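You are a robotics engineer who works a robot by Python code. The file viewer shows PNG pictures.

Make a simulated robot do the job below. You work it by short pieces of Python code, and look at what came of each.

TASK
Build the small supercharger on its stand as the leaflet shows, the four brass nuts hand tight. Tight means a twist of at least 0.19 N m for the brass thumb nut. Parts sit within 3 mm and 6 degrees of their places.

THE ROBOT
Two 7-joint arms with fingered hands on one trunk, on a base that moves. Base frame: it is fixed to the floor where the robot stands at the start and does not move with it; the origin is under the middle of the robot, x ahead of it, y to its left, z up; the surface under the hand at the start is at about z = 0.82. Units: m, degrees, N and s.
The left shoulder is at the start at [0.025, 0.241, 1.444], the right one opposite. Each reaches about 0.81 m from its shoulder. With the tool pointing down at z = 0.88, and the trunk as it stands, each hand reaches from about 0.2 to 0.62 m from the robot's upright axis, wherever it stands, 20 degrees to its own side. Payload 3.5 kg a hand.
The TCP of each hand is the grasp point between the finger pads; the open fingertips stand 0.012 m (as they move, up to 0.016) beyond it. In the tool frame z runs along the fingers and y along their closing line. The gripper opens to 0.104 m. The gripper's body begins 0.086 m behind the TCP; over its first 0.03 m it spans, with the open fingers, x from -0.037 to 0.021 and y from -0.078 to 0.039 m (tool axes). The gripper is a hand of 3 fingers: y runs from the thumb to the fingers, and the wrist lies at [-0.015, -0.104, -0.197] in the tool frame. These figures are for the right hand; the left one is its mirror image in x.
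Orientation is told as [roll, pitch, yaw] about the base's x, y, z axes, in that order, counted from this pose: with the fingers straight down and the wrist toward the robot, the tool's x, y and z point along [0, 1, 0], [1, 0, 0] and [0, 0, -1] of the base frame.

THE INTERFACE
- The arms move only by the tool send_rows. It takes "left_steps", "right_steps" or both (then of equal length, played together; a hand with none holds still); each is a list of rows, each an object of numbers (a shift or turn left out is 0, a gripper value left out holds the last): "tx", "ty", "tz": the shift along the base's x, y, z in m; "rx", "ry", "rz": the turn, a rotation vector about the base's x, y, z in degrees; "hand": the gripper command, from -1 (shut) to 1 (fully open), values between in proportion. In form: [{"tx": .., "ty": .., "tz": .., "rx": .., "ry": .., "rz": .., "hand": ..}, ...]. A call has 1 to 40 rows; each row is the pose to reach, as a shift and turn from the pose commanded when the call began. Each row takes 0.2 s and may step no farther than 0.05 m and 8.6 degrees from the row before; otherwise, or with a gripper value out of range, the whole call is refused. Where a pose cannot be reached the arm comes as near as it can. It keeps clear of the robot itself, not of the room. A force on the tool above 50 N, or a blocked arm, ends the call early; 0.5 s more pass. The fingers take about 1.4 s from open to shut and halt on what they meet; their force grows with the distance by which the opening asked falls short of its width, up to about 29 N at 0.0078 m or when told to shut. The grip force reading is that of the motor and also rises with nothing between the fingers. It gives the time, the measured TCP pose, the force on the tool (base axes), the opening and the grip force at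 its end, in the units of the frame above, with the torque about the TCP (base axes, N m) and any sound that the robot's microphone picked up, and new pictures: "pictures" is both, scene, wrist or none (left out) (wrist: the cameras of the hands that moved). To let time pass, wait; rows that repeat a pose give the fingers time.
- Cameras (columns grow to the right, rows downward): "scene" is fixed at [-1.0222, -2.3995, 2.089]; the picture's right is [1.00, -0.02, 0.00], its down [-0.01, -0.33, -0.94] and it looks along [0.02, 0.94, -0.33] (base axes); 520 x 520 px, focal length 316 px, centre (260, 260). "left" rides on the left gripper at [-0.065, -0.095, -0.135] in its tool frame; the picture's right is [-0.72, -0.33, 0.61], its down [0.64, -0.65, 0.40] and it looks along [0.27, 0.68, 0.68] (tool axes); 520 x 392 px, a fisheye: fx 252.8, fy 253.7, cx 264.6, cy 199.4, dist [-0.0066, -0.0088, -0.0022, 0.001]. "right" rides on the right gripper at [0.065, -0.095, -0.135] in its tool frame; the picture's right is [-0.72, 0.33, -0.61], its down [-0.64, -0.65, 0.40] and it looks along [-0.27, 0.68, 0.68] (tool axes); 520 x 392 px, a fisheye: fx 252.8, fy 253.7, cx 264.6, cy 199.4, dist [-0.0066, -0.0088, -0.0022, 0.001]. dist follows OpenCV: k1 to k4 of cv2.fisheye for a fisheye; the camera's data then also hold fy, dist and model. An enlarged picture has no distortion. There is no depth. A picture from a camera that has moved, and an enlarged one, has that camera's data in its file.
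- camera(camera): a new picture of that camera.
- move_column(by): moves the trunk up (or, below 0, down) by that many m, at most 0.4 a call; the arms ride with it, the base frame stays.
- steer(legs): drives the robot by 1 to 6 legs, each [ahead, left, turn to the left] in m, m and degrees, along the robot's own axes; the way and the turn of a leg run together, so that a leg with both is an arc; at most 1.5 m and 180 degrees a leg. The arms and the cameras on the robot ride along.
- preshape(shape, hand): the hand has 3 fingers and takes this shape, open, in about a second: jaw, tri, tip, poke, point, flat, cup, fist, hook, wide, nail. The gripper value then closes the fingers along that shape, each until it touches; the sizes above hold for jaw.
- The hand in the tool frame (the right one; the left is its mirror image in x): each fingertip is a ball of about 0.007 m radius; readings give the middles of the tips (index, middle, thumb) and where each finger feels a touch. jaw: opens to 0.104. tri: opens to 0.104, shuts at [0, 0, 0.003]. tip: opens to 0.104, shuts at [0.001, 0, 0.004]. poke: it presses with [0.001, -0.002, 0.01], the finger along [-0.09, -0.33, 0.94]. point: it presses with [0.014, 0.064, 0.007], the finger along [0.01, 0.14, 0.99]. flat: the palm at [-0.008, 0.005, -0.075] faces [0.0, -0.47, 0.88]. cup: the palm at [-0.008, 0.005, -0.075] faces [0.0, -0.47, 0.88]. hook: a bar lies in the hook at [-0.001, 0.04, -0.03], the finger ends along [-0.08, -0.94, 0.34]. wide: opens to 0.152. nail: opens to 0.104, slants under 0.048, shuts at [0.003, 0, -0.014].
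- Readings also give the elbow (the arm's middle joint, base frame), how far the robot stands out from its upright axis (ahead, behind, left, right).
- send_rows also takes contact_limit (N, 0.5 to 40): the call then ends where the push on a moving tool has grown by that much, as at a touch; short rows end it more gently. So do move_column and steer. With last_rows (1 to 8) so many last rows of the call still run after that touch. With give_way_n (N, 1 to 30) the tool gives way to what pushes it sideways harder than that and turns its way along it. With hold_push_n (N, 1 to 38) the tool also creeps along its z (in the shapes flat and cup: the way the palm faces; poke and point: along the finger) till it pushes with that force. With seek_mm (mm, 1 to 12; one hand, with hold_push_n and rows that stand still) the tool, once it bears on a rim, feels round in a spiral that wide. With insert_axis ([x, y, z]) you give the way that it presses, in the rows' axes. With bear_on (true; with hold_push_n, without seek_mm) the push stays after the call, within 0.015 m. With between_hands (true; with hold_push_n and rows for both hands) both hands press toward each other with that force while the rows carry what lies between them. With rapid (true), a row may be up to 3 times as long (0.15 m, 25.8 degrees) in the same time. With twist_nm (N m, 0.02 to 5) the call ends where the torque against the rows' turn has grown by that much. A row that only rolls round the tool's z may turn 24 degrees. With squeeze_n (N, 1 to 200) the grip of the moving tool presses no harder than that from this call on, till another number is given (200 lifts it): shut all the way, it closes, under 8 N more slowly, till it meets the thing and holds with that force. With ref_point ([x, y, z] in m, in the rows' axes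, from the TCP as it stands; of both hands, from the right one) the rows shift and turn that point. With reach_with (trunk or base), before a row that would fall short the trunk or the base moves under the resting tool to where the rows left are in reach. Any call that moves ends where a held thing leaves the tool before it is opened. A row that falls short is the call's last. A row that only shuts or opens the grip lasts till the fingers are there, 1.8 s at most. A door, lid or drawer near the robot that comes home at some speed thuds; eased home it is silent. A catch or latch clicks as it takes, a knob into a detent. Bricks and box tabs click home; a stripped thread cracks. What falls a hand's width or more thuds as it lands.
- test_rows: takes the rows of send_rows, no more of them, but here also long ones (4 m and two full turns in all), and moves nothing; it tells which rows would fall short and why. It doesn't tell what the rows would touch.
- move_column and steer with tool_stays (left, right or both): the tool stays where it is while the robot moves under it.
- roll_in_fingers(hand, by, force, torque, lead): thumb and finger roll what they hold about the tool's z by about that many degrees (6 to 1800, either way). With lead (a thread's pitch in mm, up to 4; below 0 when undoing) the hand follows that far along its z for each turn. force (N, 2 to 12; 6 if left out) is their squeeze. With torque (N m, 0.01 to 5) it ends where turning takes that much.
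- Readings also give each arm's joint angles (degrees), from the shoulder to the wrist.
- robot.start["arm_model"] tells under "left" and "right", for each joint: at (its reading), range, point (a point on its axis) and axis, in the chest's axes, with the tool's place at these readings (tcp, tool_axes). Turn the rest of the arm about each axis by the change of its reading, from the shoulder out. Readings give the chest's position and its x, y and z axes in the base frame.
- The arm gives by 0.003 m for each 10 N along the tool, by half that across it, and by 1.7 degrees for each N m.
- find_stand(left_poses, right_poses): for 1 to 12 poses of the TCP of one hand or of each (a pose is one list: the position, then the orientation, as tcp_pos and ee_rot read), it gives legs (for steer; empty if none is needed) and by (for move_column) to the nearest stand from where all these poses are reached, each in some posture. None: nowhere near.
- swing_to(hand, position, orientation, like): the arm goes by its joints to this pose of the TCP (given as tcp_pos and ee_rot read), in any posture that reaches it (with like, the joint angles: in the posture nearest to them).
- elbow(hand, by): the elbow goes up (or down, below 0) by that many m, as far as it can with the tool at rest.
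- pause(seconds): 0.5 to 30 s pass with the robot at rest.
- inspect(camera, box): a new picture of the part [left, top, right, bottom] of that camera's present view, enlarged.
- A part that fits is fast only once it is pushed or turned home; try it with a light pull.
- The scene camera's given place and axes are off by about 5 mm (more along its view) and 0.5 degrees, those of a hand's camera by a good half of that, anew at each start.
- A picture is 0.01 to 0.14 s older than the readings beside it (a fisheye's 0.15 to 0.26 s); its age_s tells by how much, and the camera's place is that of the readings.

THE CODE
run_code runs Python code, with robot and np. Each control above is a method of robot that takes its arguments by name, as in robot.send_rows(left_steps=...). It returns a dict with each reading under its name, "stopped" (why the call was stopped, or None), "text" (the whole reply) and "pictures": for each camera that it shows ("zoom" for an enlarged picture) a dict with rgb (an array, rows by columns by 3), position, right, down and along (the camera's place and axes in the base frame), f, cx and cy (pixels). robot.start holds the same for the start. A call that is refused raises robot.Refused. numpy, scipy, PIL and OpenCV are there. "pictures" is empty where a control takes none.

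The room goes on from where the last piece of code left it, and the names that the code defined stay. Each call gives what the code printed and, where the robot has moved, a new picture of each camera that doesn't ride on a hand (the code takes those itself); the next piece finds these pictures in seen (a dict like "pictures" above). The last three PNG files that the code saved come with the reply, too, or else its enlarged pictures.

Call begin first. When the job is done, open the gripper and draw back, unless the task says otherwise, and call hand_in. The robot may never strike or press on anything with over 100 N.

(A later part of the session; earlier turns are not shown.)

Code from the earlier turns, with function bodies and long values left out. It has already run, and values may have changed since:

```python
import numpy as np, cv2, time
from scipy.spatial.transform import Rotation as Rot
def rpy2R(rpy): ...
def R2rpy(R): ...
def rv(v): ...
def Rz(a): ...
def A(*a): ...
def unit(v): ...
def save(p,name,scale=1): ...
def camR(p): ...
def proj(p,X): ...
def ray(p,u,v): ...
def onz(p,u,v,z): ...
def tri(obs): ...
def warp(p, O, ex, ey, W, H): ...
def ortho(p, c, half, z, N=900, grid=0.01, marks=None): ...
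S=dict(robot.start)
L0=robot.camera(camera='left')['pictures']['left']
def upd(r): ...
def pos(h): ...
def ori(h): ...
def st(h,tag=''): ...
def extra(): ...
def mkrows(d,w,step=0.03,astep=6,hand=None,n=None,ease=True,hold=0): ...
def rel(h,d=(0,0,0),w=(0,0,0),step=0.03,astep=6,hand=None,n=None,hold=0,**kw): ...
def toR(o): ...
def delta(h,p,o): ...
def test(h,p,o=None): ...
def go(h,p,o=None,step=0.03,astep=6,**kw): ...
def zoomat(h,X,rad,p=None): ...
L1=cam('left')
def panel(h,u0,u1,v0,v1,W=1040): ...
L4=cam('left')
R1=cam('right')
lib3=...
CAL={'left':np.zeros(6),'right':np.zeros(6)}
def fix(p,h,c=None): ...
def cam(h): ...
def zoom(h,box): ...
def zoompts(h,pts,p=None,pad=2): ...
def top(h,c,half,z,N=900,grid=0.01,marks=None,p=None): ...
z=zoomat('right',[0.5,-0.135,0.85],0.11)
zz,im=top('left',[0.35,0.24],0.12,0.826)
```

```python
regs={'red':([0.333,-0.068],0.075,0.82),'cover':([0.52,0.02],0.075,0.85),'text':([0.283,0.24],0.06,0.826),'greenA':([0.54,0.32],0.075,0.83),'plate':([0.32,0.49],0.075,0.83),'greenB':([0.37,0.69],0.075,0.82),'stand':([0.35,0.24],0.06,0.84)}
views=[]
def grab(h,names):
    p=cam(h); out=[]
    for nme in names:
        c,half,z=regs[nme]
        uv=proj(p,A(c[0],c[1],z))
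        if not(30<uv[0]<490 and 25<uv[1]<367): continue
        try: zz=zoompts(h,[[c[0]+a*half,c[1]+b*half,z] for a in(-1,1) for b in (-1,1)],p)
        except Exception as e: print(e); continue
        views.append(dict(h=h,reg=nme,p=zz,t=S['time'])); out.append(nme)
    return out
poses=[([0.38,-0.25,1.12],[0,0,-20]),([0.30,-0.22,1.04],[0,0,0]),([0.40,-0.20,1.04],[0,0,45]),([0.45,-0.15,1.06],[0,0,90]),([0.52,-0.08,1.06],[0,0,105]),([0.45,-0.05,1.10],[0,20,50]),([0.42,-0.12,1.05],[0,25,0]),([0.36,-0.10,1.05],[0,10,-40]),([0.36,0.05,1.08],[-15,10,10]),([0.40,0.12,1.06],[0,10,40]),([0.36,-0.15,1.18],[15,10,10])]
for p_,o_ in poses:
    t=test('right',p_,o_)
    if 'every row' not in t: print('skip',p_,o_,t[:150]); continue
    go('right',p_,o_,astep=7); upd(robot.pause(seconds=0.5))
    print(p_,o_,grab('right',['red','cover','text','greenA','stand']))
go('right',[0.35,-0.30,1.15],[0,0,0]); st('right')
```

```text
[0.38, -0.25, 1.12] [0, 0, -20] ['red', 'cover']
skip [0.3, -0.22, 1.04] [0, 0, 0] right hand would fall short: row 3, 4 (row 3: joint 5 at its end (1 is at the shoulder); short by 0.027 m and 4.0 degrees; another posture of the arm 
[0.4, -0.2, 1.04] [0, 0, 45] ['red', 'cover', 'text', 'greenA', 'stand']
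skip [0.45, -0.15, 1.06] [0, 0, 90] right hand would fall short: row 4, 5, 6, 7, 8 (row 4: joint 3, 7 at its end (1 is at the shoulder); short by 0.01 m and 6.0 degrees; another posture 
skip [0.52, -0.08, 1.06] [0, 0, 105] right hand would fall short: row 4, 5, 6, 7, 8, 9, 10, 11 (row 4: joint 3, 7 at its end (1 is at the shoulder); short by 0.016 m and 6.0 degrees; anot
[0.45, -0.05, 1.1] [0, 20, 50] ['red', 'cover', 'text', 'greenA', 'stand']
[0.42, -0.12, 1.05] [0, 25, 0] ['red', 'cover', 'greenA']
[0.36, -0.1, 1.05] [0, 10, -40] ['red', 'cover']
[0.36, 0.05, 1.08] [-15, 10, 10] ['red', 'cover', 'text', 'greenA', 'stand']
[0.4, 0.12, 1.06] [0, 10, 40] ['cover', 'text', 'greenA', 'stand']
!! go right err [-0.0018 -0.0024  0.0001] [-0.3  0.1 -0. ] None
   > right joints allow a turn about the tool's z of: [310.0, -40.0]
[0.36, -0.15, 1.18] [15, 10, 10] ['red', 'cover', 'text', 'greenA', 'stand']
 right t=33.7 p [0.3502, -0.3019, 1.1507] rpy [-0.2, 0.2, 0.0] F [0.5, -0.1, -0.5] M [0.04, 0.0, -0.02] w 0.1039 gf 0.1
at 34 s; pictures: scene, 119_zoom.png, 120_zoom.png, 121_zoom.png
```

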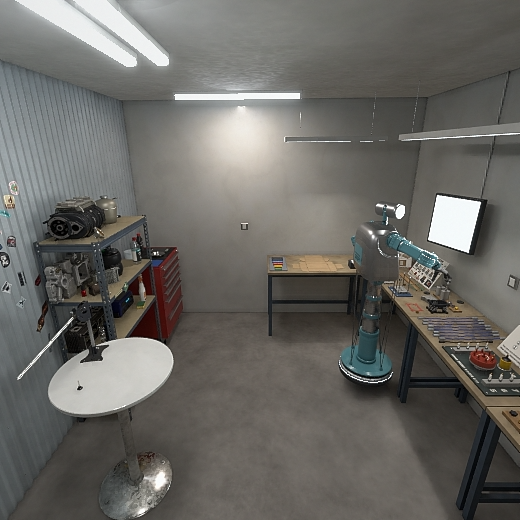

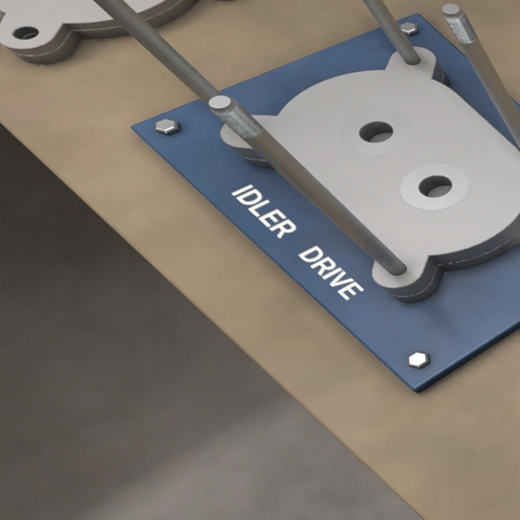

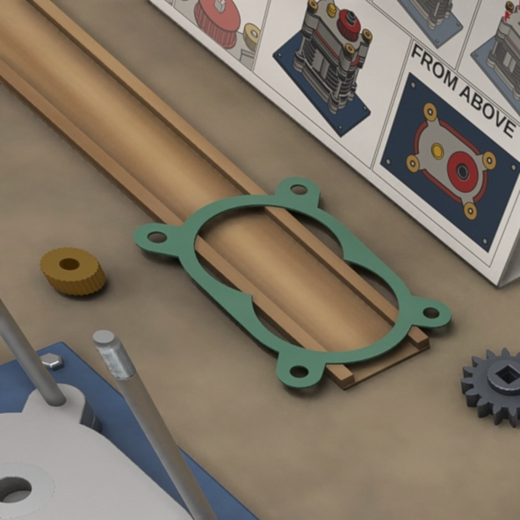

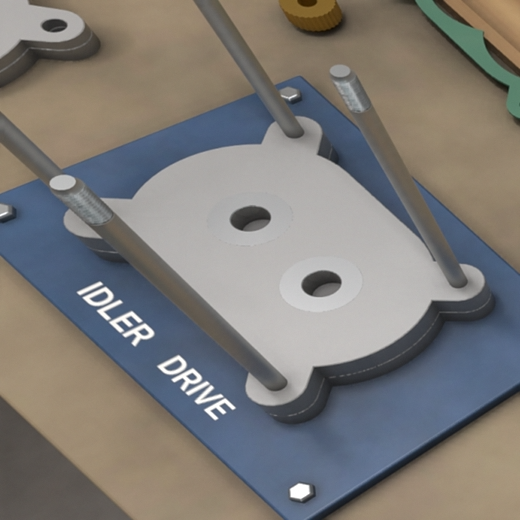

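```python
print(S['right_joint angles'],S['left_joint angles'])
allr=list(regs)
poses=[([0.36,0.42,1.10],[0,0,20]),([0.40,0.38,1.04],[0,0,0]),([0.40,0.38,1.05],[0,0,-45]),([0.45,0.3,1.08],[0,15,-70]),([0.42,0.15,1.06],[0,10,-40]),([0.42,0.10,1.08],[0,20,-10]),([0.40,0.30,1.12],[15,20,10]),([0.40,0.45,1.06],[-15,10,40]),([0.42,0.62,1.03],[0,15,30]),([0.42,0.68,1.05],[0,15,70]),([0.45,0.62,1.06],[0,10,-10])]
for p_,o_ in poses:
    t=test('left',p_,o_)
    if 'every row' not in t: print('skip',p_,o_,t[:150]); continue
    go('left',p_,o_,astep=7); upd(robot.pause(seconds=0.5))
    print(p_,o_,grab('left',allr))
go('left',[0.38,0.45,1.10],[0,0,0]); st('left')
save(cam('left'),'l.png')
```

```text
[72.5, 82.7, -95.2, 140.3, -145.9, 62.1, -107.0] [-22.5, 47.5, 28.9, 118.3, 39.6, -71.9, 23.8]
[0.36, 0.42, 1.1] [0, 0, 20] ['text', 'greenA', 'plate', 'greenB', 'stand']
!! go left err [-0.0025  0.002  -0.0007] [ 0.1 -0.3  0.1] None
   > left joints allow a turn about the tool's z of: [190.0, -220.0]
[0.4, 0.38, 1.04] [0, 0, 0] ['cover', 'text', 'greenA', 'stand']
[0.4, 0.38, 1.05] [0, 0, -45] ['red', 'cover', 'text', 'greenA', 'stand']
!! go left err [ 0.0002 -0.0034  0.0008] [-0.3 -0.4  0.2] None
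   > left joints allow a turn about the tool's z of: [130.0, -250.0]
[0.45, 0.3, 1.08] [0, 15, -70] ['red', 'cover', 'text', 'greenA', 'plate', 'stand']
!! go left err [ 0.0005  0.0029 -0.0019] [-0.2  0.3 -0.1] None
   > left joints allow a turn about the tool's z of: [170.0, -90.0]
[0.42, 0.15, 1.06] [0, 10, -40] ['red', 'cover', 'text', 'greenA', 'stand']
[0.42, 0.1, 1.08] [0, 20, -10] ['red', 'cover', 'text', 'greenA', 'stand']
[0.4, 0.3, 1.12] [15, 20, 10] ['cover', 'text', 'greenA', 'plate', 'greenB', 'stand']
[0.4, 0.45, 1.06] [-15, 10, 40] ['greenA', 'plate', 'greenB', 'stand']
[0.42, 0.62, 1.03] [0, 15, 30] ['plate', 'greenB']
[0.42, 0.68, 1.05] [0, 15, 70] ['greenB']
[0.45, 0.62, 1.06] [0, 10, -10] ['greenA', 'plate', 'greenB']
 left t=59.5 p [0.3819, 0.4509, 1.0991] rpy [0.1, -0.1, 0.2] F [0.3, -0.5, 0.3] M [0.0, -0.01, -0.05] w 0.1036 gf 0.1
at 59 s; pictures: scene, l.png
```

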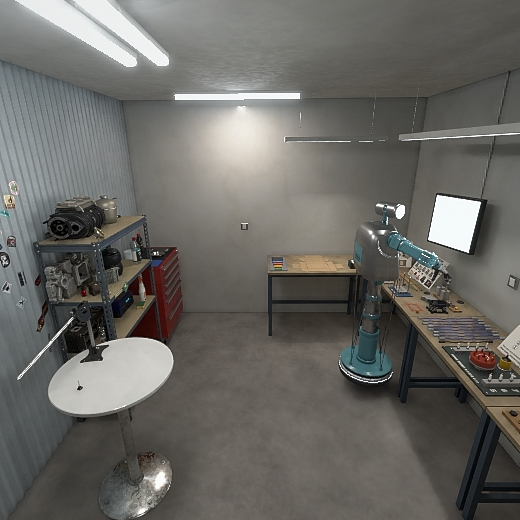

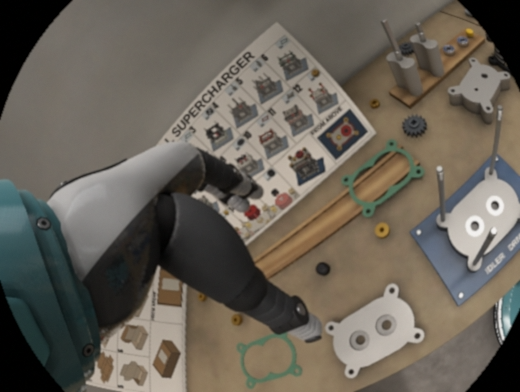

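```python
def sheet(ims,cols,name):
    H,W=ims[0].shape[:2]; rows=(len(ims)+cols-1)//cols
    o=np.zeros((rows*H,cols*W,3),np.uint8)
    for k,im in enumerate(ims): o[(k//cols)*H:(k//cols)*H+im.shape[0],(k%cols)*W:(k%cols)*W+im.shape[1]]=im
    save(o,name)
def lab(im,t): im=im.copy(); cv2.putText(im,str(t),(5,im.shape[0]-8),0,0.6,(255,255,255),2); return im
for nme,f in (('red','a.png'),('cover','b.png'),('greenA','c.png')):
    c,half,z=regs[nme]
    sheet([lab(ortho(v['p'],c,half+0.005,z,300,0.05),'%d%s'%(k,v['h'][0])) for k,v in enumerate(views) if v['reg']==nme],5,f)
```

```text
at 59 s; pictures: a.png, b.png, c.png
```

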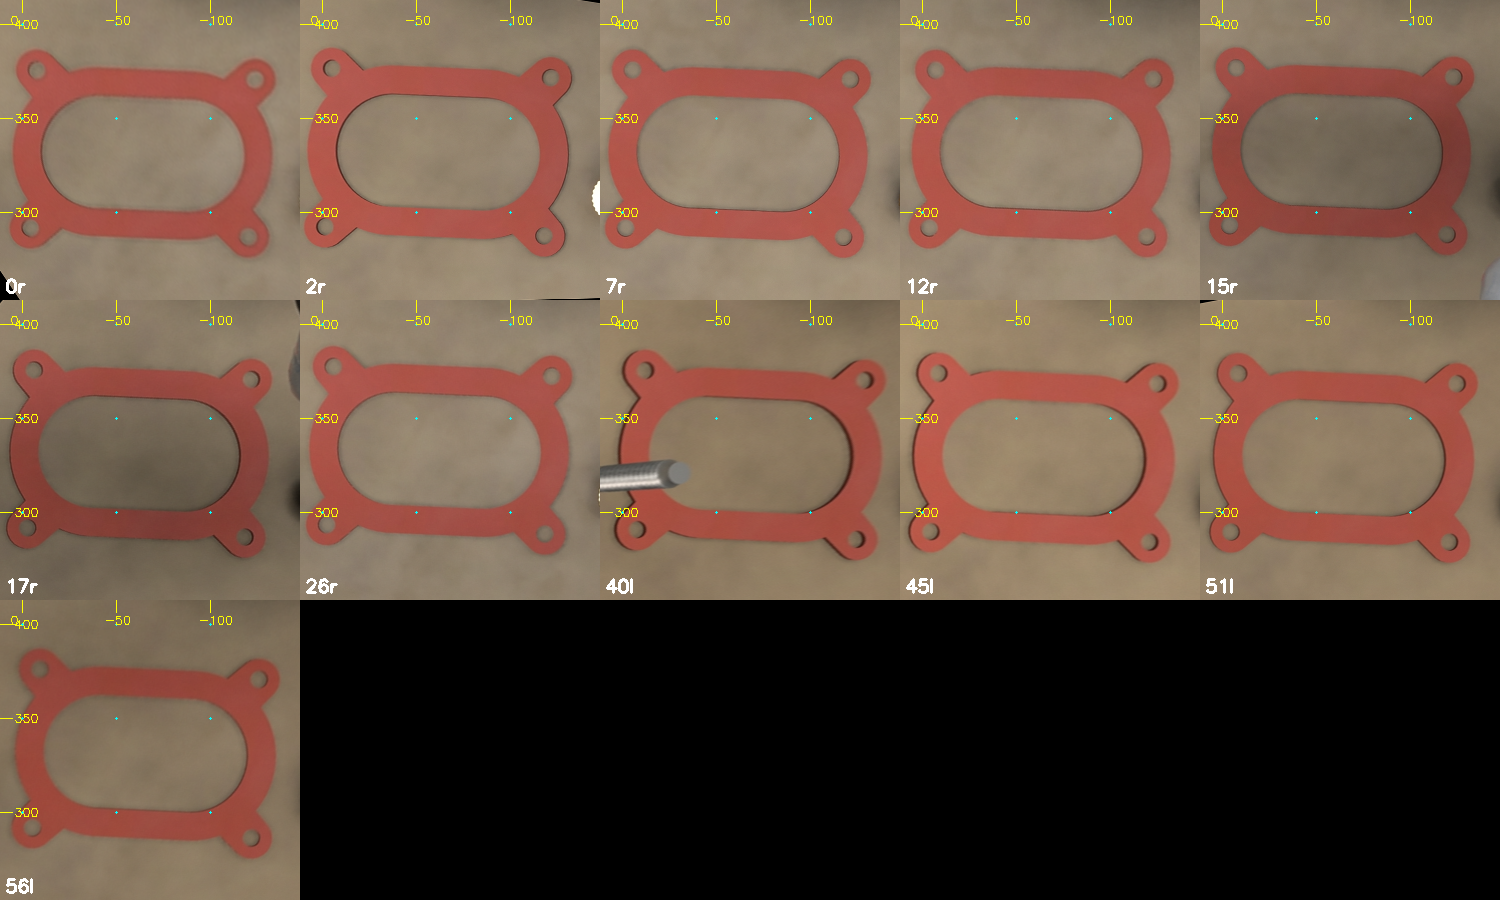

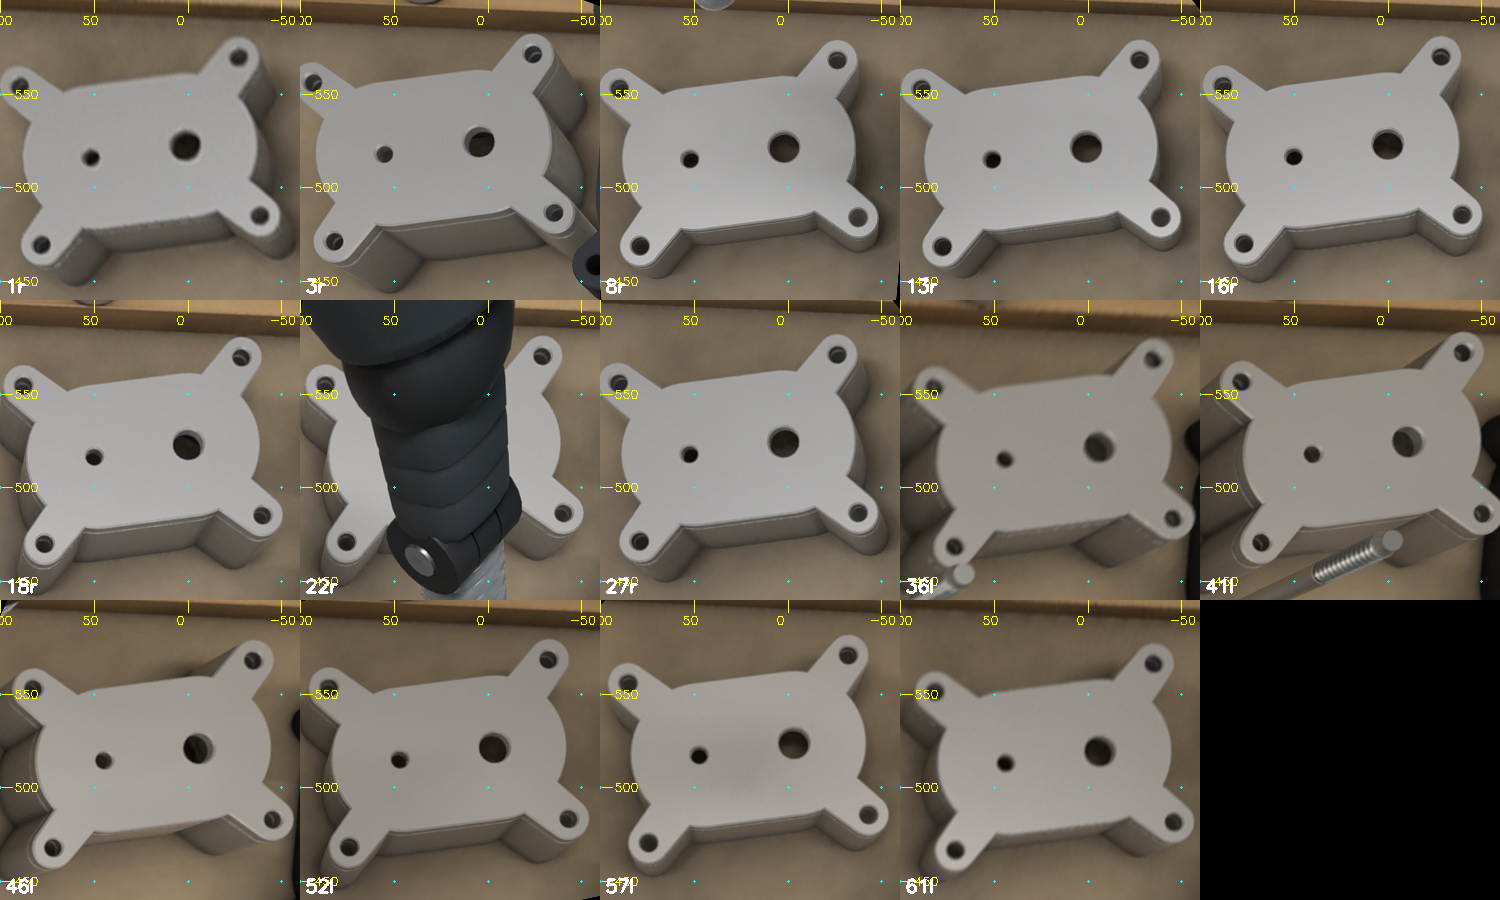

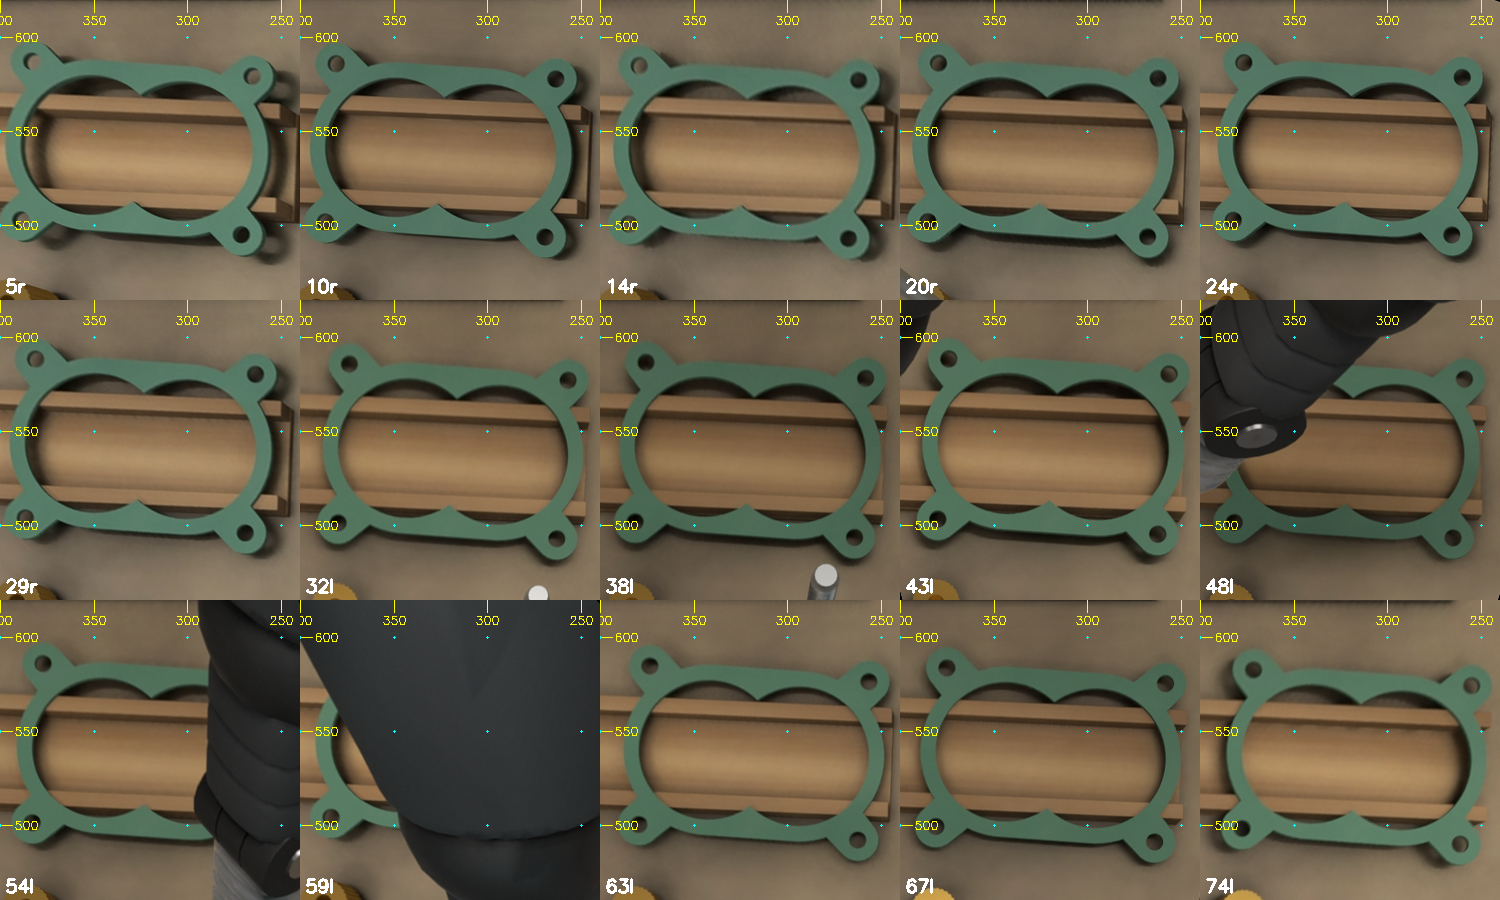

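```python
from scipy import ndimage as ndi
from scipy.optimize import least_squares
def chroma(im,col):
    f=cv2.GaussianBlur(im.astype(np.float32),(0,0),0.7)+3; s=f.sum(-1)
    return (f[...,0]-f[...,1])/s if col=='red' else (f[...,1]-f[...,0])/s
def holes(p,c,half,z,col,N=800,rmin=0.0033,rmax=0.0056,thr=None):
    im=ortho(p,c,half,z,N,0); s=2*half/N
    ch=chroma(im,col); m=ch>(thr if thr is not None else (0.15 if col=='red' else 0.025))
    l,n=ndi.label(~m); out=[]
    for k,sl in enumerate(ndi.find_objects(l)):
        mm=l[sl]==k+1; a=mm.sum()*s*s; r=np.sqrt(a/np.pi)
        if rmin<r<rmax:
            jj,ii=np.nonzero(mm); jj=jj+sl[0].start; ii=ii+sl[1].start
            ev=np.linalg.eigvalsh(np.cov(ii,jj))
            if ev[1]/ev[0]<1.6 and abs(np.sqrt(np.sqrt(ev[0]*ev[1]))*2*s/r-1)<0.04: out.append((c[0]+half-jj.mean()*s,c[1]+half-ii.mean()*s,r))
    return out
obs=[]; feats={}
for k,v in enumerate(views):
    nme=v['reg']; c,half,z=regs[nme]
    if nme in('red','greenA','greenB'):
        hs=holes(v['p'],c,half+0.01,z,'red' if nme=='red' else 'green')
        for x,y,r in hs:
            key=(nme,int(x>c[0]),int(y>c[1])); feats.setdefault(key,[x,y,z])
            obs.append((k,key,proj(v['p'],A(x,y,z))))
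    if nme=='text':
        N=600; im=ortho(v['p'],c,half,z,N,0).astype(np.float32); s=2*half/N
        sub=im[240:360,:,0]; bg=np.median(sub); 
        m=sub>bg+0.5*(np.percentile(sub[:,100:500],96)-bg)
        l,n=ndi.label(~m); found=[]
        for kk,sl in enumerate(ndi.find_objects(l)):
            mm=l[sl]==kk+1; a=mm.sum()*s*s*1e6
            if 15<a<45 and sl[0].stop-sl[0].start<50 and sl[0].stop-sl[0].start>28:
                jj,ii=np.nonzero(mm); found.append((c[0]+half-(jj.mean()+sl[0].start+240)*s,c[1]+half-(ii.mean()+sl[1].start)*s))
        for x,y in found:
            key=('D',0,int(y>0.25)); feats.setdefault(key,[x,y,z]); obs.append((k,key,proj(v['p'],A(x,y,z))))
keys=list(feats); print(len(obs),{k:sum(o[1]==k for o in obs) for k in keys})
def res(x):
    out=[]; cal={'left':x[:6],'right':x[6:12]}; cache={}
    for k,key,uv in obs:
        v=views[k]
        if k not in cache: cache[k]=fix(v['p'],v['h'],cal[v['h']])
        p=cache[k]; X=x[12+3*keys.index(key):][:3]
        d=ray(p,*uv); w=X-p['position']; e=(w-d*(w@d))@camR(p)
        out+=list(e*1000)
    return np.array(out+list(x[:3]/0.003*0.2)+list(x[6:9]/0.003*0.2))
x0=np.concatenate([np.zeros(12)]+[feats[k] for k in keys])
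sol=least_squares(res,x0,loss='soft_l1',f_scale=0.3,x_scale=0.001)
r=res(sol.x)[:-6].reshape(-1,3); e=np.linalg.norm(r,axis=1)
print('rms',np.sqrt((e**2).mean()),np.median(e),e.max())
for h,i in(('left',0),('right',6)): print(h,np.round(sol.x[i:i+3]*1000,2),np.round(np.degrees(sol.x[i+3:i+6]),3))
for i,k in enumerate(keys): print(k,np.round(sol.x[12+3*i:15+3*i]*1000,2))
J=sol.jac; print(np.round(np.sqrt(np.diag(np.linalg.inv(J.T@J)))[:15]*0.25*1000,2))
for k in sorted(set(o[0] for o in obs)): print(k,views[k]['h'][0],views[k]['reg'],round(views[k]['t'],1),np.round(np.mean([r[i] for i,o in enumerate(obs) if o[0]==k],0),2),end='; ')
```

```text
122 {('red', 1, 1): 11, ('red', 1, 0): 11, ('red', 0, 1): 11, ('red', 0, 0): 11, ('D', 0, 1): 9, ('D', 0, 0): 7, ('greenA', 1, 1): 13, ('greenA', 1, 0): 11, ('greenA', 0, 1): 14, ('greenA', 0, 0): 9, ('greenB', 0, 1): 5, ('greenB', 0, 0): 5, ('greenB', 1, 1): 2, ('greenB', 1, 0): 3}
rms 1.1284660479790767 0.9021613854310117 2.1734566813547715
left [-0.25  0.37  2.99] [-0.098  0.083 -0.206]
right [ 0.18 -2.66  0.19] [-0.414 -0.063 -0.185]
('red', 1, 1) [375.87  -6.79 820.85]
('red', 1, 0) [ 370.85 -122.68  820.7 ]
('red', 0, 1) [291.95  -3.16 821.05]
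('red', 0, 0) [ 286.88 -119.16  820.54]
('D', 0, 1) [287.26 280.   829.51]
('D', 0, 0) [285.14 231.71 829.7 ]
('greenA', 1, 1) [583.41 374.82 831.44]
('greenA', 1, 0) [576.11 259.34 831.41]
('greenA', 0, 1) [500.42 381.1  830.95]
('greenA', 0, 0) [492.22 265.12 831.84]
('greenB', 0, 1) [335.09 754.38 822.21]
('greenB', 0, 0) [324.85 638.81 823.42]
('greenB', 1, 1) [418.44 747.98 819.54]
('greenB', 1, 0) [408.03 632.03 820.41]
[0.56 0.46 0.3  0.87 1.19 0.62 0.35 0.41 0.27 0.75 0.64 0.54 0.18 0.16
 0.46]
0 r red 14.7 [-0.42 -1.13  0.01]; 2 r red 17.6 [-0.22  0.56 -0.18]; 4 r text 17.6 [ 0.03 -0.37 -0.28]; 5 r greenA 17.6 [ 0.07 -0.89 -0.58]; 7 r red 19.9 [0.31 0.74 0.04]; 9 r text 19.9 [-0.02  0.65  0.42]; 10 r greenA 19.9 [-0.02  0.28  0.16]; 12 r red 22.4 [-0.02 -0.49  0.1 ]; 14 r greenA 22.4 [ 0.62 -0.84 -0.2 ]; 15 r red 24.8 [ 0.19  0.66 -0.17]; 17 r red 27.2 [ 1.03 -0.14  0.53]; 20 r greenA 27.2 [0.47 0.8  1.02]; 23 r text 29.2 [-0.73 -0.02 -0.62]; 24 r greenA 29.2 [-0.61 -0.76 -0.3 ]; 26 r red 32.1 [-0.23 -0.01 -0.09]; 28 r text 32.1 [0.46 0.14 0.52]; 29 r greenA 32.1 [-0.11  0.53  0.17]; 32 l greenA 35.3 [-0.18  0.23  0.13]; 34 l greenB 35.3 [ 0.02  1.16 -0.65]; 37 l text 36.8 [ 0.7  -0.94 -0.22]; 38 l greenA 36.8 [ 0.85 -0.01 -0.27]; 40 l red 39.2 [ 1.44  1.36 -0.21]; 42 l text 39.2 [ 0.4   0.19 -0.38]; 43 l greenA 39.2 [ 1.49  1.01 -0.34]; 45 l red 41.2 [-0.31 -0.68 -0.3 ]; 47 l text 41.2 [-0.21 -1.85 -0.01]; 48 l greenA 41.2 [ 0.16 -0.7   0.11]; 51 l red 43.3 [-0.53  0.09  0.42]; 53 l text 43.3 [-0.7   0.13  0.46]; 54 l greenA 43.3 [-0.54 -0.15  0.1 ]; 56 l red 45.1 [ 0.15  1.82 -0.19]; 58 l text 45.1 [ 0.07  1.02 -0.85]; 59 l greenA 45.1 [ 1.    1.41 -0.48]; 62 l text 47.5 [-1.23 -0.29  1.06]; 63 l greenA 47.5 [-1.4  -0.02  0.35]; 65 l greenB 47.5 [-0.88  0.15 -0.19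]; 67 l greenA 49.8 [ 1.11 -1.29 -0.64]; 69 l greenB 49.8 [ 1.13 -0.28  0.51]; 72 l greenB 51.9 [ 0.14 -0.35  0.09]; 73 l greenB 54.1 [-1.24  0.21  0.24]; 74 l greenA 57.6 [-0.91 -0.47  0.47]; 76 l greenB 57.6 [ 0.01 -0.25  0.16];
at 59 s; pictures: none, as the robot has not moved
```

```python
CAL['left']=sol.x[:6].copy(); CAL['right']=sol.x[6:12].copy()
seen_t=set()
for v in views:
    if v['t'] in seen_t: continue
    seen_t.add(v['t']); p=v['p']; raw=p['raw']
    print(v['h'],np.round((raw['position']-p['tcp'])@p['tR']*1000,2),np.round(Rot.from_matrix(p['tR'].T@camR(raw)).as_rotvec(degrees=True),2))
c,half,z=regs['greenA']
for i in range(8):
    if i<3: upd(robot.pause(seconds=0.5))
    else: rel('left',[0,0,0.002*(-1)**i],hold=2)
    zz=zoompts('left',[[c[0]+a*half,c[1]+b*half,z] for a in(-1,1) for b in (-1,1)])
    hs=np.array(holes(zz,c,half+0.01,0.8314,'green'))
    print(np.round(pos('left')*1000,1),S['left_ee_rot'],zz['raw']['position'],zz['raw']['along'],len(hs),np.round(hs.mean(0)*1000,2))
save(zz,'z.png')
```

```text
right [  63.58  -97.18 -134.02] [-38.78  48.05 134.47]
right [  65.22  -95.14 -135.07] [-38.82  47.75 134.36]
right [  66.33  -94.62 -134.76] [-38.93  48.06 134.23]
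right [  66.27  -95.96 -133.79] [-38.94  47.7  134.32]
right [  65.82  -95.74 -134.19] [-38.83  47.76 134.44]
right [  64.25  -94.81 -135.44] [-38.85  47.86 134.33]
right [  61.52  -92.91 -134.56] [-38.63  47.85 134.28]
right [  64.29  -94.96 -134.82] [-38.9   47.97 134.31]
left [ -66.6   -94.66 -136.02] [ -38.79  -48.12 -134.27]
left [ -65.03  -94.64 -136.56] [ -38.84  -47.91 -134.32]
left [ -63.97  -94.16 -136.43] [ -38.89  -48.01 -134.32]
left [ -65.26  -93.59 -134.22] [ -38.95  -47.88 -134.23]
left [ -64.43  -94.43 -135.38] [ -38.88  -48.02 -134.34]
left [ -64.25  -93.26 -136.9 ] [ -38.85  -48.05 -134.36]
left [ -65.79  -96.11 -136.03] [ -38.86  -47.96 -134.42]
left [ -64.09  -94.15 -137.18] [ -38.94  -47.87 -134.43]
left [ -63.61  -94.69 -135.84] [ -38.7   -47.8  -134.44]
left [ -65.13  -96.03 -136.98] [ -38.85  -48.05 -134.39]
left [ -67.33  -94.01 -135.58] [ -39.13  -47.73 -134.32]
[ 381.7  451.1 1099.1] [0.1, 0.0, 0.1] [0.2859 0.3833 1.2347] [ 0.6844  0.2707 -0.677 ] 4 [536.37 319.16   3.63]
[ 381.8  451.  1099.2] [0.1, 0.0, 0.1] [0.2859 0.3833 1.2348] [ 0.6845  0.2707 -0.6769] 4 [536.63 318.97   3.63]
[ 381.8  451.  1099.2] [0.1, -0.1, 0.1] [0.2859 0.3832 1.2348] [ 0.6845  0.2707 -0.6769] 4 [536.49 318.86   3.65]
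[ 380.6  449.2 1097.6] [0.1, 0.0, 0.1] [0.2867 0.3832 1.2338] [ 0.6838  0.2716 -0.6772] 4 [537.39 319.44   3.62]
[ 380.2  447.8 1100.7] [0.1, 0.0, 0.1] [0.2867 0.383  1.2346] [ 0.6828  0.2725 -0.6779] 4 [536.62 319.94   3.62]
[ 381.   448.1 1097.8] [0.1, 0.0, 0.1] [0.2866 0.3833 1.2329] [ 0.6839  0.2724 -0.6768] 4 [537.25 320.85   3.62]
[ 380.5  449.4 1100.5] [0.1, -0.1, 0.1] [0.2871 0.384  1.235 ] [ 0.6834  0.2731 -0.6771] 4 [537.94 320.58   3.64]
[ 381.8  449.8 1097.4] [0.1, 0.0, 0.1] [0.2859 0.3853 1.233 ] [ 0.6831  0.2727 -0.6775] 4 [536.52 321.91   3.64]
at 65 s; pictures: scene, z.png
```

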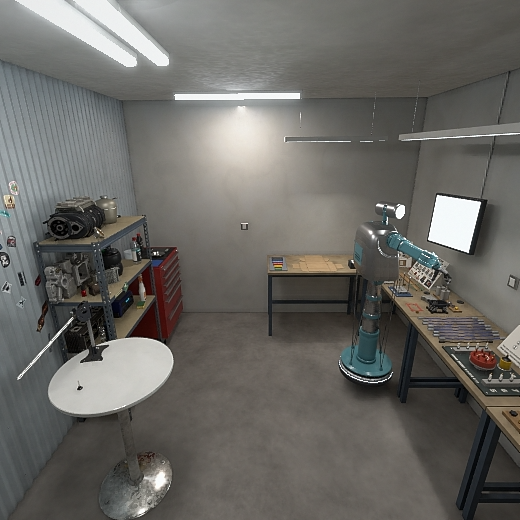

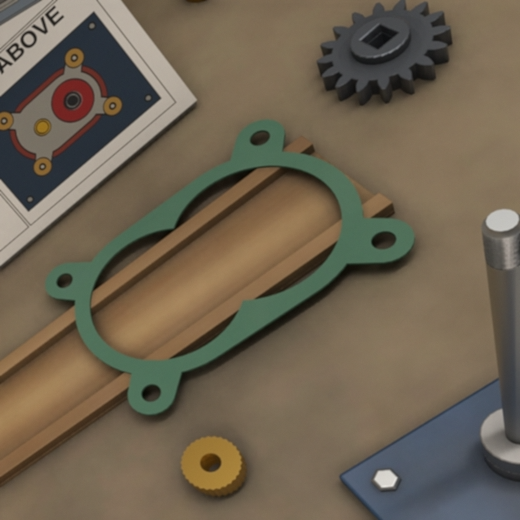

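```python
ref=zoompts('left',[[c[0]+a*half,c[1]+b*half,z] for a in(-1,1) for b in (-1,1)])
def meas_fixedpose():
    zz=zoompts('left',[[c[0]+a*half,c[1]+b*half,z] for a in(-1,1) for b in (-1,1)])
    q=dict(zz); 
    for k in('position','right','down','along'): q[k]=ref[k]
    hs=np.array(holes(q,c,half+0.01,0.8314,'green'))
    return np.round(hs.mean(0)[:2]*1000,2), round(np.linalg.norm(hs[0,:2]-hs[-1,:2])*1000,2)
print(meas_fixedpose())
for d in ([0.03,0,0],[-0.03,0,0],[0,0.03,0],[0,-0.03,0],[0,0,0.03],[0,0,-0.03]):
    rel('left',d); rel('left',-np.array(d)); a=meas_fixedpose(); upd(robot.pause(seconds=1)); print(d,a,meas_fixedpose(),np.round(pos('left')*1000,1))
for d in ([0.001,0,0],[0.001,0,0],[-0.0005,0,0],[0,0.0005,0],[0,0.001,0]):
    rel('left',d,hold=1); print(d,meas_fixedpose(),np.round(pos('left')*1000,1))
save(cam('left'),'l.png')
```

```text
(array([536.51, 321.91]), np.float64(142.85))
[0.03, 0, 0] (array([532.15, 319.9 ]), np.float64(142.78)) (array([536.51, 320.86]), np.float64(142.83)) [ 380.6  450.7 1097.8]
[-0.03, 0, 0] (array([535.93, 321.87]), np.float64(143.15)) (array([535.23, 322.4 ]), np.float64(142.87)) [ 382.6  449.1 1098.4]
[0, 0.03, 0] (array([536.02, 316.63]), np.float64(142.51)) (array([536.39, 321.14]), np.float64(142.53)) [ 380.9  450.4 1097.9]
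[0, -0.03, 0] (array([536.73, 321.44]), np.float64(143.42)) (array([536.14, 321.57]), np.float64(143.23)) [ 382.  449. 1097.]
[0, 0, 0.03] (array([535.93, 323.41]), np.float64(142.28)) (array([536.3 , 322.75]), np.float64(143.0)) [ 382.1  447.3 1097.4]
[0, 0, -0.03] (array([541.34, 320.36]), np.float64(146.42)) (array([536.36, 322.39]), np.float64(142.93)) [ 381.6  449.2 1098.2]
[0.001, 0, 0] (array([536.41, 322.38]), np.float64(142.95)) [ 382.2  448.8 1097.7]
[0.001, 0, 0] (array([534.09, 322.39]), np.float64(142.99)) [ 383.3  449.  1097.8]
[-0.0005, 0, 0] (array([534.4 , 322.52]), np.float64(142.81)) [ 381.5  451.  1099.4]
[0, 0.0005, 0] (array([535.67, 321.53]), np.float64(142.81)) [ 381.6  451.1 1099.5]
[0, 0.001, 0] (array([534.96, 320.75]), np.float64(142.78)) [ 383.4  450.4 1096.6]
at 82 s; pictures: scene, l.png
```

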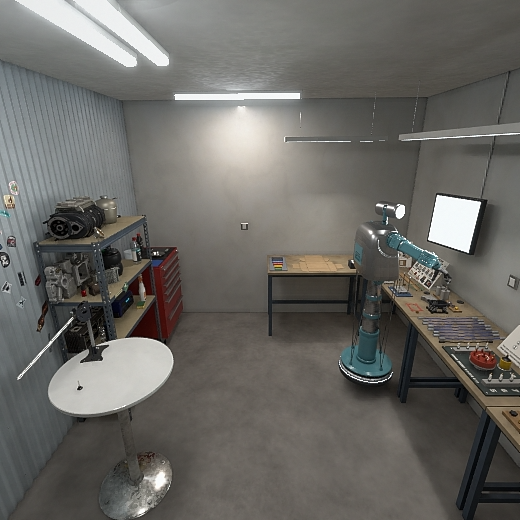

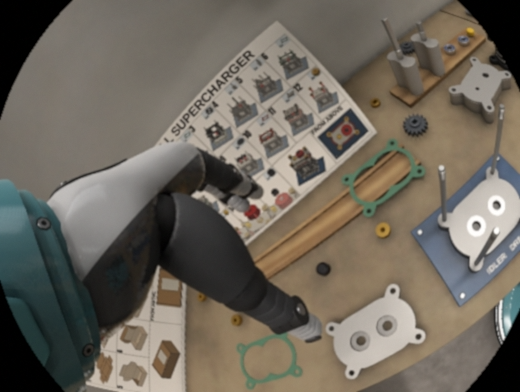

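```python
lib4=r'''
MOUNT={'left':(A(-0.065,-0.095,-0.135),rv([-38.86,-47.93,-134.34])),'right':(A(0.065,-0.095,-0.135),rv([-38.86,47.93,134.34]))}
CMD={}
def Ravg(Rs,w): return Rot.from_matrix(np.array(Rs)).mean(weights=w).as_matrix()
def resetcmd(h): CMD[h]=dict(p=pos(h),R=ori(h),n=1)
def cpos(h): return CMD[h]['p'].copy()
def cori(h): return CMD[h]['R'].copy()
def track(h,r,rows,kw):
    c=CMD[h]
    if r['stopped'] or any(k in kw for k in('hold_push_n','give_way_n','seek_mm','reach_with')): resetcmd(h); return
    l=rows[-1]; d=A(*[l.get(k,0) for k in('tx','ty','tz')]); Rw=rv([l.get(k,0) for k in('rx','ry','rz')])
    if 'ref_point' in kw: rp=np.array(kw['ref_point']); d=d+rp-Rw@rp
    c['p']=c['p']+d; c['R']=Rw@c['R']
    e=np.linalg.norm(c['p']-pos(h)); F=np.linalg.norm(S[h+'_wrist_force'])
    if e>0.0055 and F<6: print('   (cmd reset %s, off by %s)'%(h,np.round((pos(h)-c['p'])*1000,1))); resetcmd(h); return
    if (np.linalg.norm(d)>0.008 or Rot.from_matrix(Rw).magnitude()>0.05) and F<6:
        c['n']+=1; K=max(1/c['n'],0.15); c['p']=c['p']+K*(pos(h)-c['p']); c['R']=Ravg([c['R'],ori(h)],[1-K,K])
def send(h,rows,**kw):
    r=upd(robot.send_rows(**{h+'_steps':rows},**kw)); track(h,r,rows,kw); return r
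def rel(h,d=(0,0,0),w=(0,0,0),step=0.03,astep=6,hand=None,n=None,hold=0,**kw):
    rows=mkrows(d,w,step,astep,hand,n,hold=hold)
    if len(rows)>40:
        r=rel(h,np.array(d)/2,np.array(w)/2,step,astep,hand,None,0,**kw)
        if r['stopped']: return r
        return rel(h,np.array(d)/2,np.array(w)/2,step,astep,hand,None,hold,**kw)
    return send(h,rows,**kw)
def delta(h,p,o):
    d=np.zeros(3) if p is None else np.array(p,float)-cpos(h)
    w=np.zeros(3) if o is None else Rot.from_matrix(toR(o)@cori(h).T).as_rotvec(degrees=True)
    return d,w
def go(h,p,o=None,step=0.03,astep=6,**kw):
    d,w=delta(h,p,o); r=rel(h,d,w,step,astep,**kw)
    d,w=delta(h,p,o)
    if r['stopped'] or np.linalg.norm(d)>0.003 or np.linalg.norm(w)>1.2:
        print('!! go',h,'err',np.round(d,4),np.round(w,1),r['stopped']); extra()
    return r
def wait(s=0.6): return upd(robot.pause(seconds=s))
def fix(p,h,c=None):
    c=CAL[h] if c is None else c
    q=dict(p); raw=p.get('raw',p); q['raw']=raw; q['h']=h
    if 'tcp' not in q:
        q['tcp']=pos(h); q['tR']=ori(h)
        if h in CMD and np.linalg.norm(S[h+'_wrist_force'])<4: q['cmd']=(cpos(h),cori(h),CMD[h]['n'])
    mp,mR=MOUNT[h]
    Rc=camR(raw)@mR.T
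    Rs=[Rc,q['tR']]; w=[1,1]
    if 'cmd' in q: Rs.append(q['cmd'][1]); w.append(min(q['cmd'][2]-1,3)*0.4)
    Rt=Ravg(Rs,w); ps=[raw['position']-Rt@mp,q['tcp']]+([q['cmd'][0]] if 'cmd' in q else [])
    pt=np.average(ps,0,w); q['T']=(pt,Rt)
    R=Rt@mR; R2=R@Rot.from_rotvec(c[3:]).as_matrix()
    q['position']=pt+Rt@mp+R@c[:3]; q['right'],q['down'],q['along']=R2.T
    q['cx']=raw['cx']-0.5; q['cy']=raw['cy']-0.5
    return q
def st(h,tag=''):
    print(tag,h,'t=%.1f'%S['time'],'p',np.round(pos(h)*1000,1).tolist(),'cmd',np.round(cpos(h)*1000,1).tolist(),'rpy',list(map(float,S[h+'_ee_rot'])),'F',list(map(float,S[h+'_wrist_force'])),'M',list(map(float,S[h+'_moment'])),'w',S[h+'_width'],'gf',S[h+'_finger_force'],'STOP:'+str(S['stopped']) if S['stopped'] else '')
def tips(h): print('   tips',np.round(np.array(S[h+'_fingertips'])*1000,1).tolist())
def grip(h,width=None,val=None,n=1,**kw):
    v=val if val is not None else width/0.104*2-1
    return send(h,[{'hand':float(np.clip(v,-1,1))}]*n,**kw)
def shape(h,s): return upd(robot.preshape(shape=s,hand=h))
def sheet(ims,cols,name):
    H=max(i.shape[0] for i in ims); W=max(i.shape[1] for i in ims); rows=(len(ims)+cols-1)//cols
    o=np.zeros((rows*H,cols*W,3),np.uint8)
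    for k,im in enumerate(ims): o[(k//cols)*H:(k//cols)*H+im.shape[0],(k%cols)*W:(k%cols)*W+im.shape[1]]=im
    save(o,name)
def lab(im,t): im=im.copy(); cv2.putText(im,str(t),(5,im.shape[0]-8),0,0.6,(255,255,255),2); return im
def side(p,c,half,N=700,marks=None,grid=0.01):
    # upright virtual view from the camera toward c
    c=np.array(c,float); f=unit(c-p['position']); r=unit(np.cross(f,[0,0,1])); d=np.cross(f,r); s=2*half/N
    im=warp(p,c-r*half-d*half,r*s,d*s,N,N).copy()
    for m in (marks or []):
        v=np.array(m[:3])-p['position']; X=p['position']+v*((c-p['position'])@f)/(v@f)-c
        i,j=(X@r+half)/s,(X@d+half)/s
        if len(m)>3: cv2.circle(im,(int(i*16),int(j*16)),int(m[3]/s*16*((c-p['position'])@f)/(v@f)),(255,0,255),1,cv2.LINE_AA,4)
        else: cv2.drawMarker(im,(int(round(i)),int(round(j))),(255,0,255),0,10,1)
    return im
def look(h,c,half,N=700,marks=None):
    p=cam(h); c=np.array(c,float); f=unit(c-p['position']); r=unit(np.cross(f,[0,0,1])); d=np.cross(f,r)
    z=zoompts(h,[c+a*half*r+b*half*d for a in(-1,1) for b in(-1,1)],p,pad=0)
    return z,side(z,c,half,N,marks)
'''
open('lib4.py','w').write(lib4); exec(lib4)
resetcmd('left'); resetcmd('right')
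sol=least_squares(res,sol.x,loss='soft_l1',f_scale=1.0,x_scale=0.001)
r=res(sol.x)[:-6].reshape(-1,3); e=np.linalg.norm(r,axis=1)
print('rms',np.sqrt((e**2).mean()),np.median(e),e.max())
for h,i in(('left',0),('right',6)): print(h,np.round(sol.x[i:i+3]*1000,2),np.round(np.degrees(sol.x[i+3:i+6]),3))
FE={k:sol.x[12+3*i:15+3*i] for i,k in enumerate(keys)}
for k in keys: print(k,np.round(FE[k]*1000,2))
CAL['left']=sol.x[:6].copy(); CAL['right']=sol.x[6:12].copy()
shape('left','nail'); tips('left')
for w in (0.06,0.048,0.036,0.026,0.016,0.008,0):
    grip('left',w,n=2); print(w,S['left_width'],S['left_finger_force']); tips('left')
grip('left',0.026,n=2); wait()
z,im=look('left',cpos('left'),0.05); save(z,'a.png',2)
```

```text
rms 0.8539565471738761 0.7248208252737063 2.0850587323880863
left [-0.82 -0.35  3.28] [-0.156  0.14  -0.228]
right [-1.22 -1.59 -0.89] [-0.287  0.156 -0.321]
('red', 1, 1) [375.77  -7.47 820.45]
('red', 1, 0) [ 370.96 -123.51  820.4 ]
('red', 0, 1) [291.75  -4.   820.44]
('red', 0, 0) [ 286.89 -120.1   820.31]
('D', 0, 1) [286.62 279.79 828.7 ]
('D', 0, 0) [284.65 231.6  828.87]
('greenA', 1, 1) [583.07 375.02 831.66]
('greenA', 1, 0) [575.88 259.57 831.63]
('greenA', 0, 1) [499.84 380.98 830.97]
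('greenA', 0, 0) [492.11 265.11 831.42]
('greenB', 0, 1) [335.27 754.55 821.53]
('greenB', 0, 0) [325.21 638.97 822.68]
('greenB', 1, 1) [419.13 746.58 821.8 ]
('greenB', 1, 0) [408.58 631.85 820.28]
   tips [[-1.0, 57.7, 2.8], [9.0, -3.1, -44.5], [0.0, -58.5, 1.6]]
0.06 0.0602 0.0
   tips [[-0.1, 36.2, -4.5], [9.8, -2.9, -46.9], [0.0, -38.1, -5.5]]
0.048 0.0489 0.0
   tips [[-0.6, 31.3, -13.1], [9.4, -4.0, -47.4], [0.3, -31.0, -13.6]]
0.036 0.035 0.0
   tips [[-1.8, 23.7, -13.7], [9.4, -4.0, -47.4], [-0.8, -25.1, -14.0]]
0.026 0.0256 0.1
   tips [[-2.4, 20.6, -14.2], [9.4, -4.0, -47.4], [-1.9, -20.5, -14.6]]
0.016 0.0152 0.0
   tips [[-3.1, 15.1, -12.5], [9.4, -4.0, -47.4], [-2.6, -16.2, -15.4]]
0.008 0.0071 0.1
   tips [[-4.2, 11.4, -14.1], [9.4, -4.0, -47.4], [-2.5, -11.6, -14.3]]
0 0.0001 29.1
   tips [[-4.5, 3.2, -13.9], [8.9, -4.2, -51.3], [-3.6, -6.3, -15.3]]
at 94 s; pictures: scene, a.png
```

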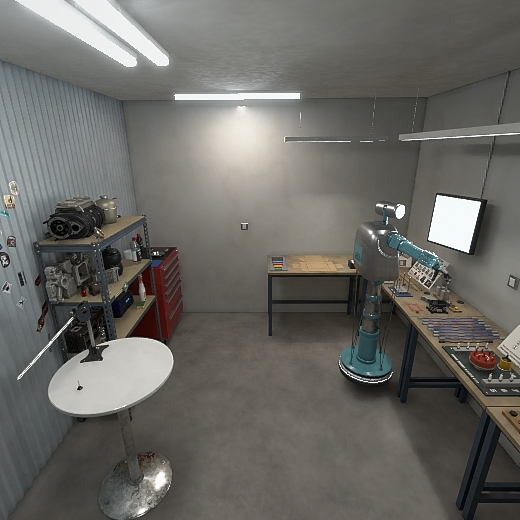

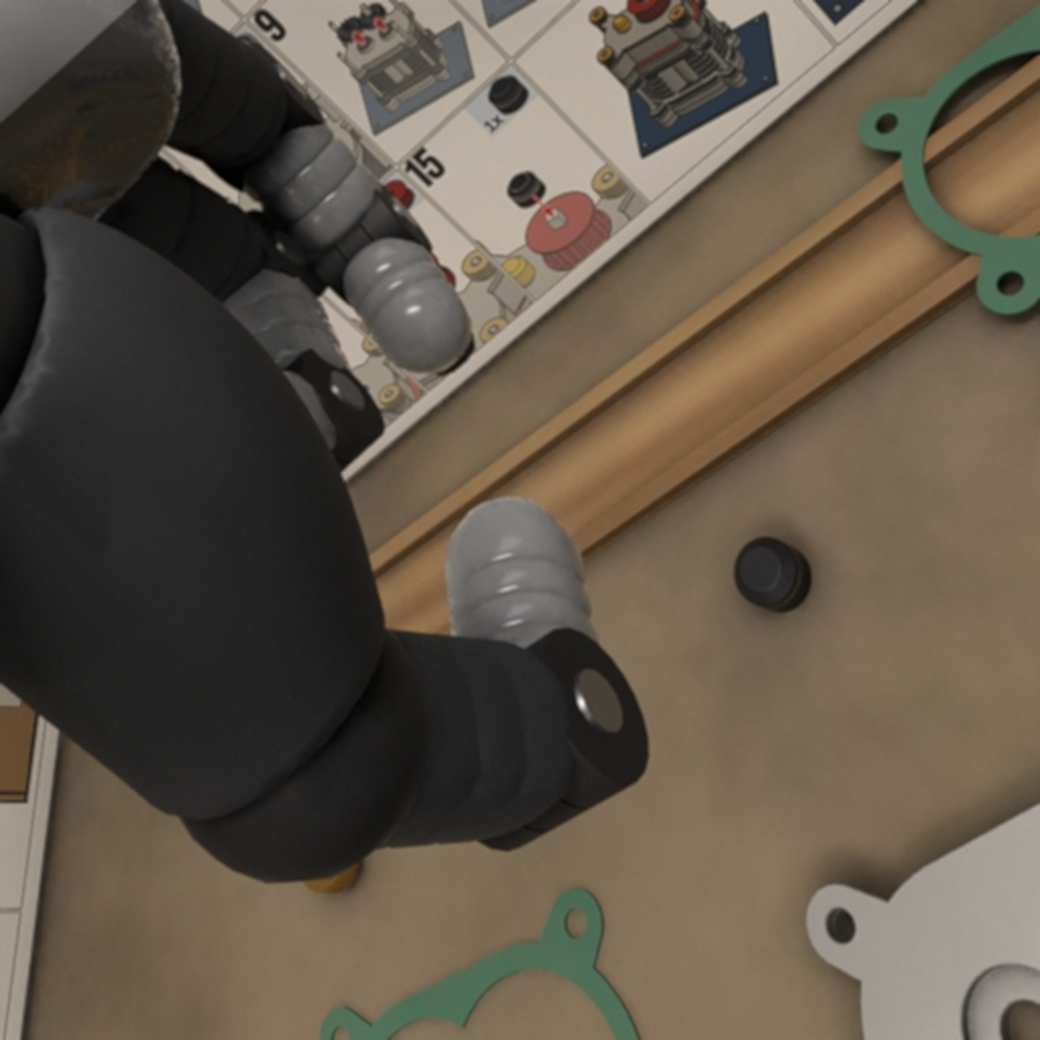

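```python
print(S['left_joint angles'])
try:
    upd(robot.swing_to(hand='right',position=[0.38,-0.36,1.15],orientation=[0,0,0],like=[-15,45,25,120,40,-75,20])); resetcmd('right')
except robot.Refused as e: print(e)
st('right'); print(S['right_joint angles'],S['right_elbow']); extra()
print(test('right',[0.40,0.15,1.04],[0,-10,70]))
```

```text
[-12.9, 46.3, 18.4, 112.6, 46.8, -67.9, 4.8]
 right t=99.1 p [379.8, -361.6, 1149.9] cmd [379.8, -361.6, 1149.9] rpy [0.1, 0.1, 0.0] F [-0.8, 0.1, 0.4] M [0.01, -0.04, 0.01] w 0.104 gf 0.1 
[-1.9, 35.5, 13.5, 129.5, 35.7, -90.0, 12.9] [0.0409, -0.421, 1.2015]
every row is in reach
right fingertips at the last pose, as now bent (base frame): [[0.414, 0.208, 1.047], [0.431, 0.203, 1.047], [0.38, 0.097, 1.028]]
at 99 s; pictures: scene
```

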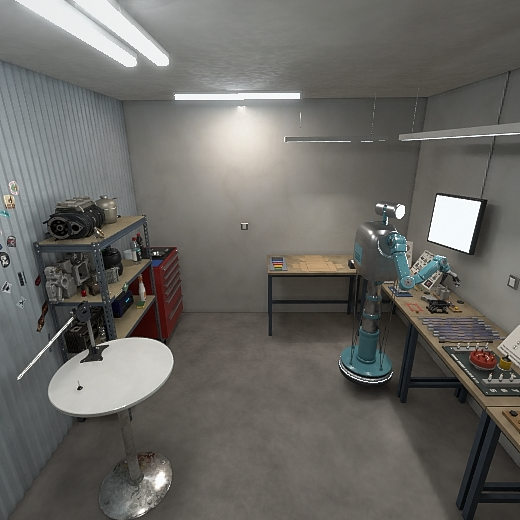

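```python
go('right',[0.42,0.08,1.04],[0,-15,70]); wait(); st('right')
p=cam('right'); save(p,'r.png',2)
z,im=look('right',cpos('left')+A(0,0,0.03),0.07,900); save(im,'a.png')
z,im=look('right',[0.35,0.24,0.89],0.1,900); save(im,'b.png')
```

```text
right t=103.4 p [417.5, 82.3, 1040.0] cmd [419.0, 81.3, 1040.3] rpy [-0.1, -15.2, 70.0] F [-0.2, 0.4, -0.3] M [0.02, 0.01, 0.02] w 0.104 gf 0.0
at 103 s; pictures: scene, r.png, a.png, b.png
```

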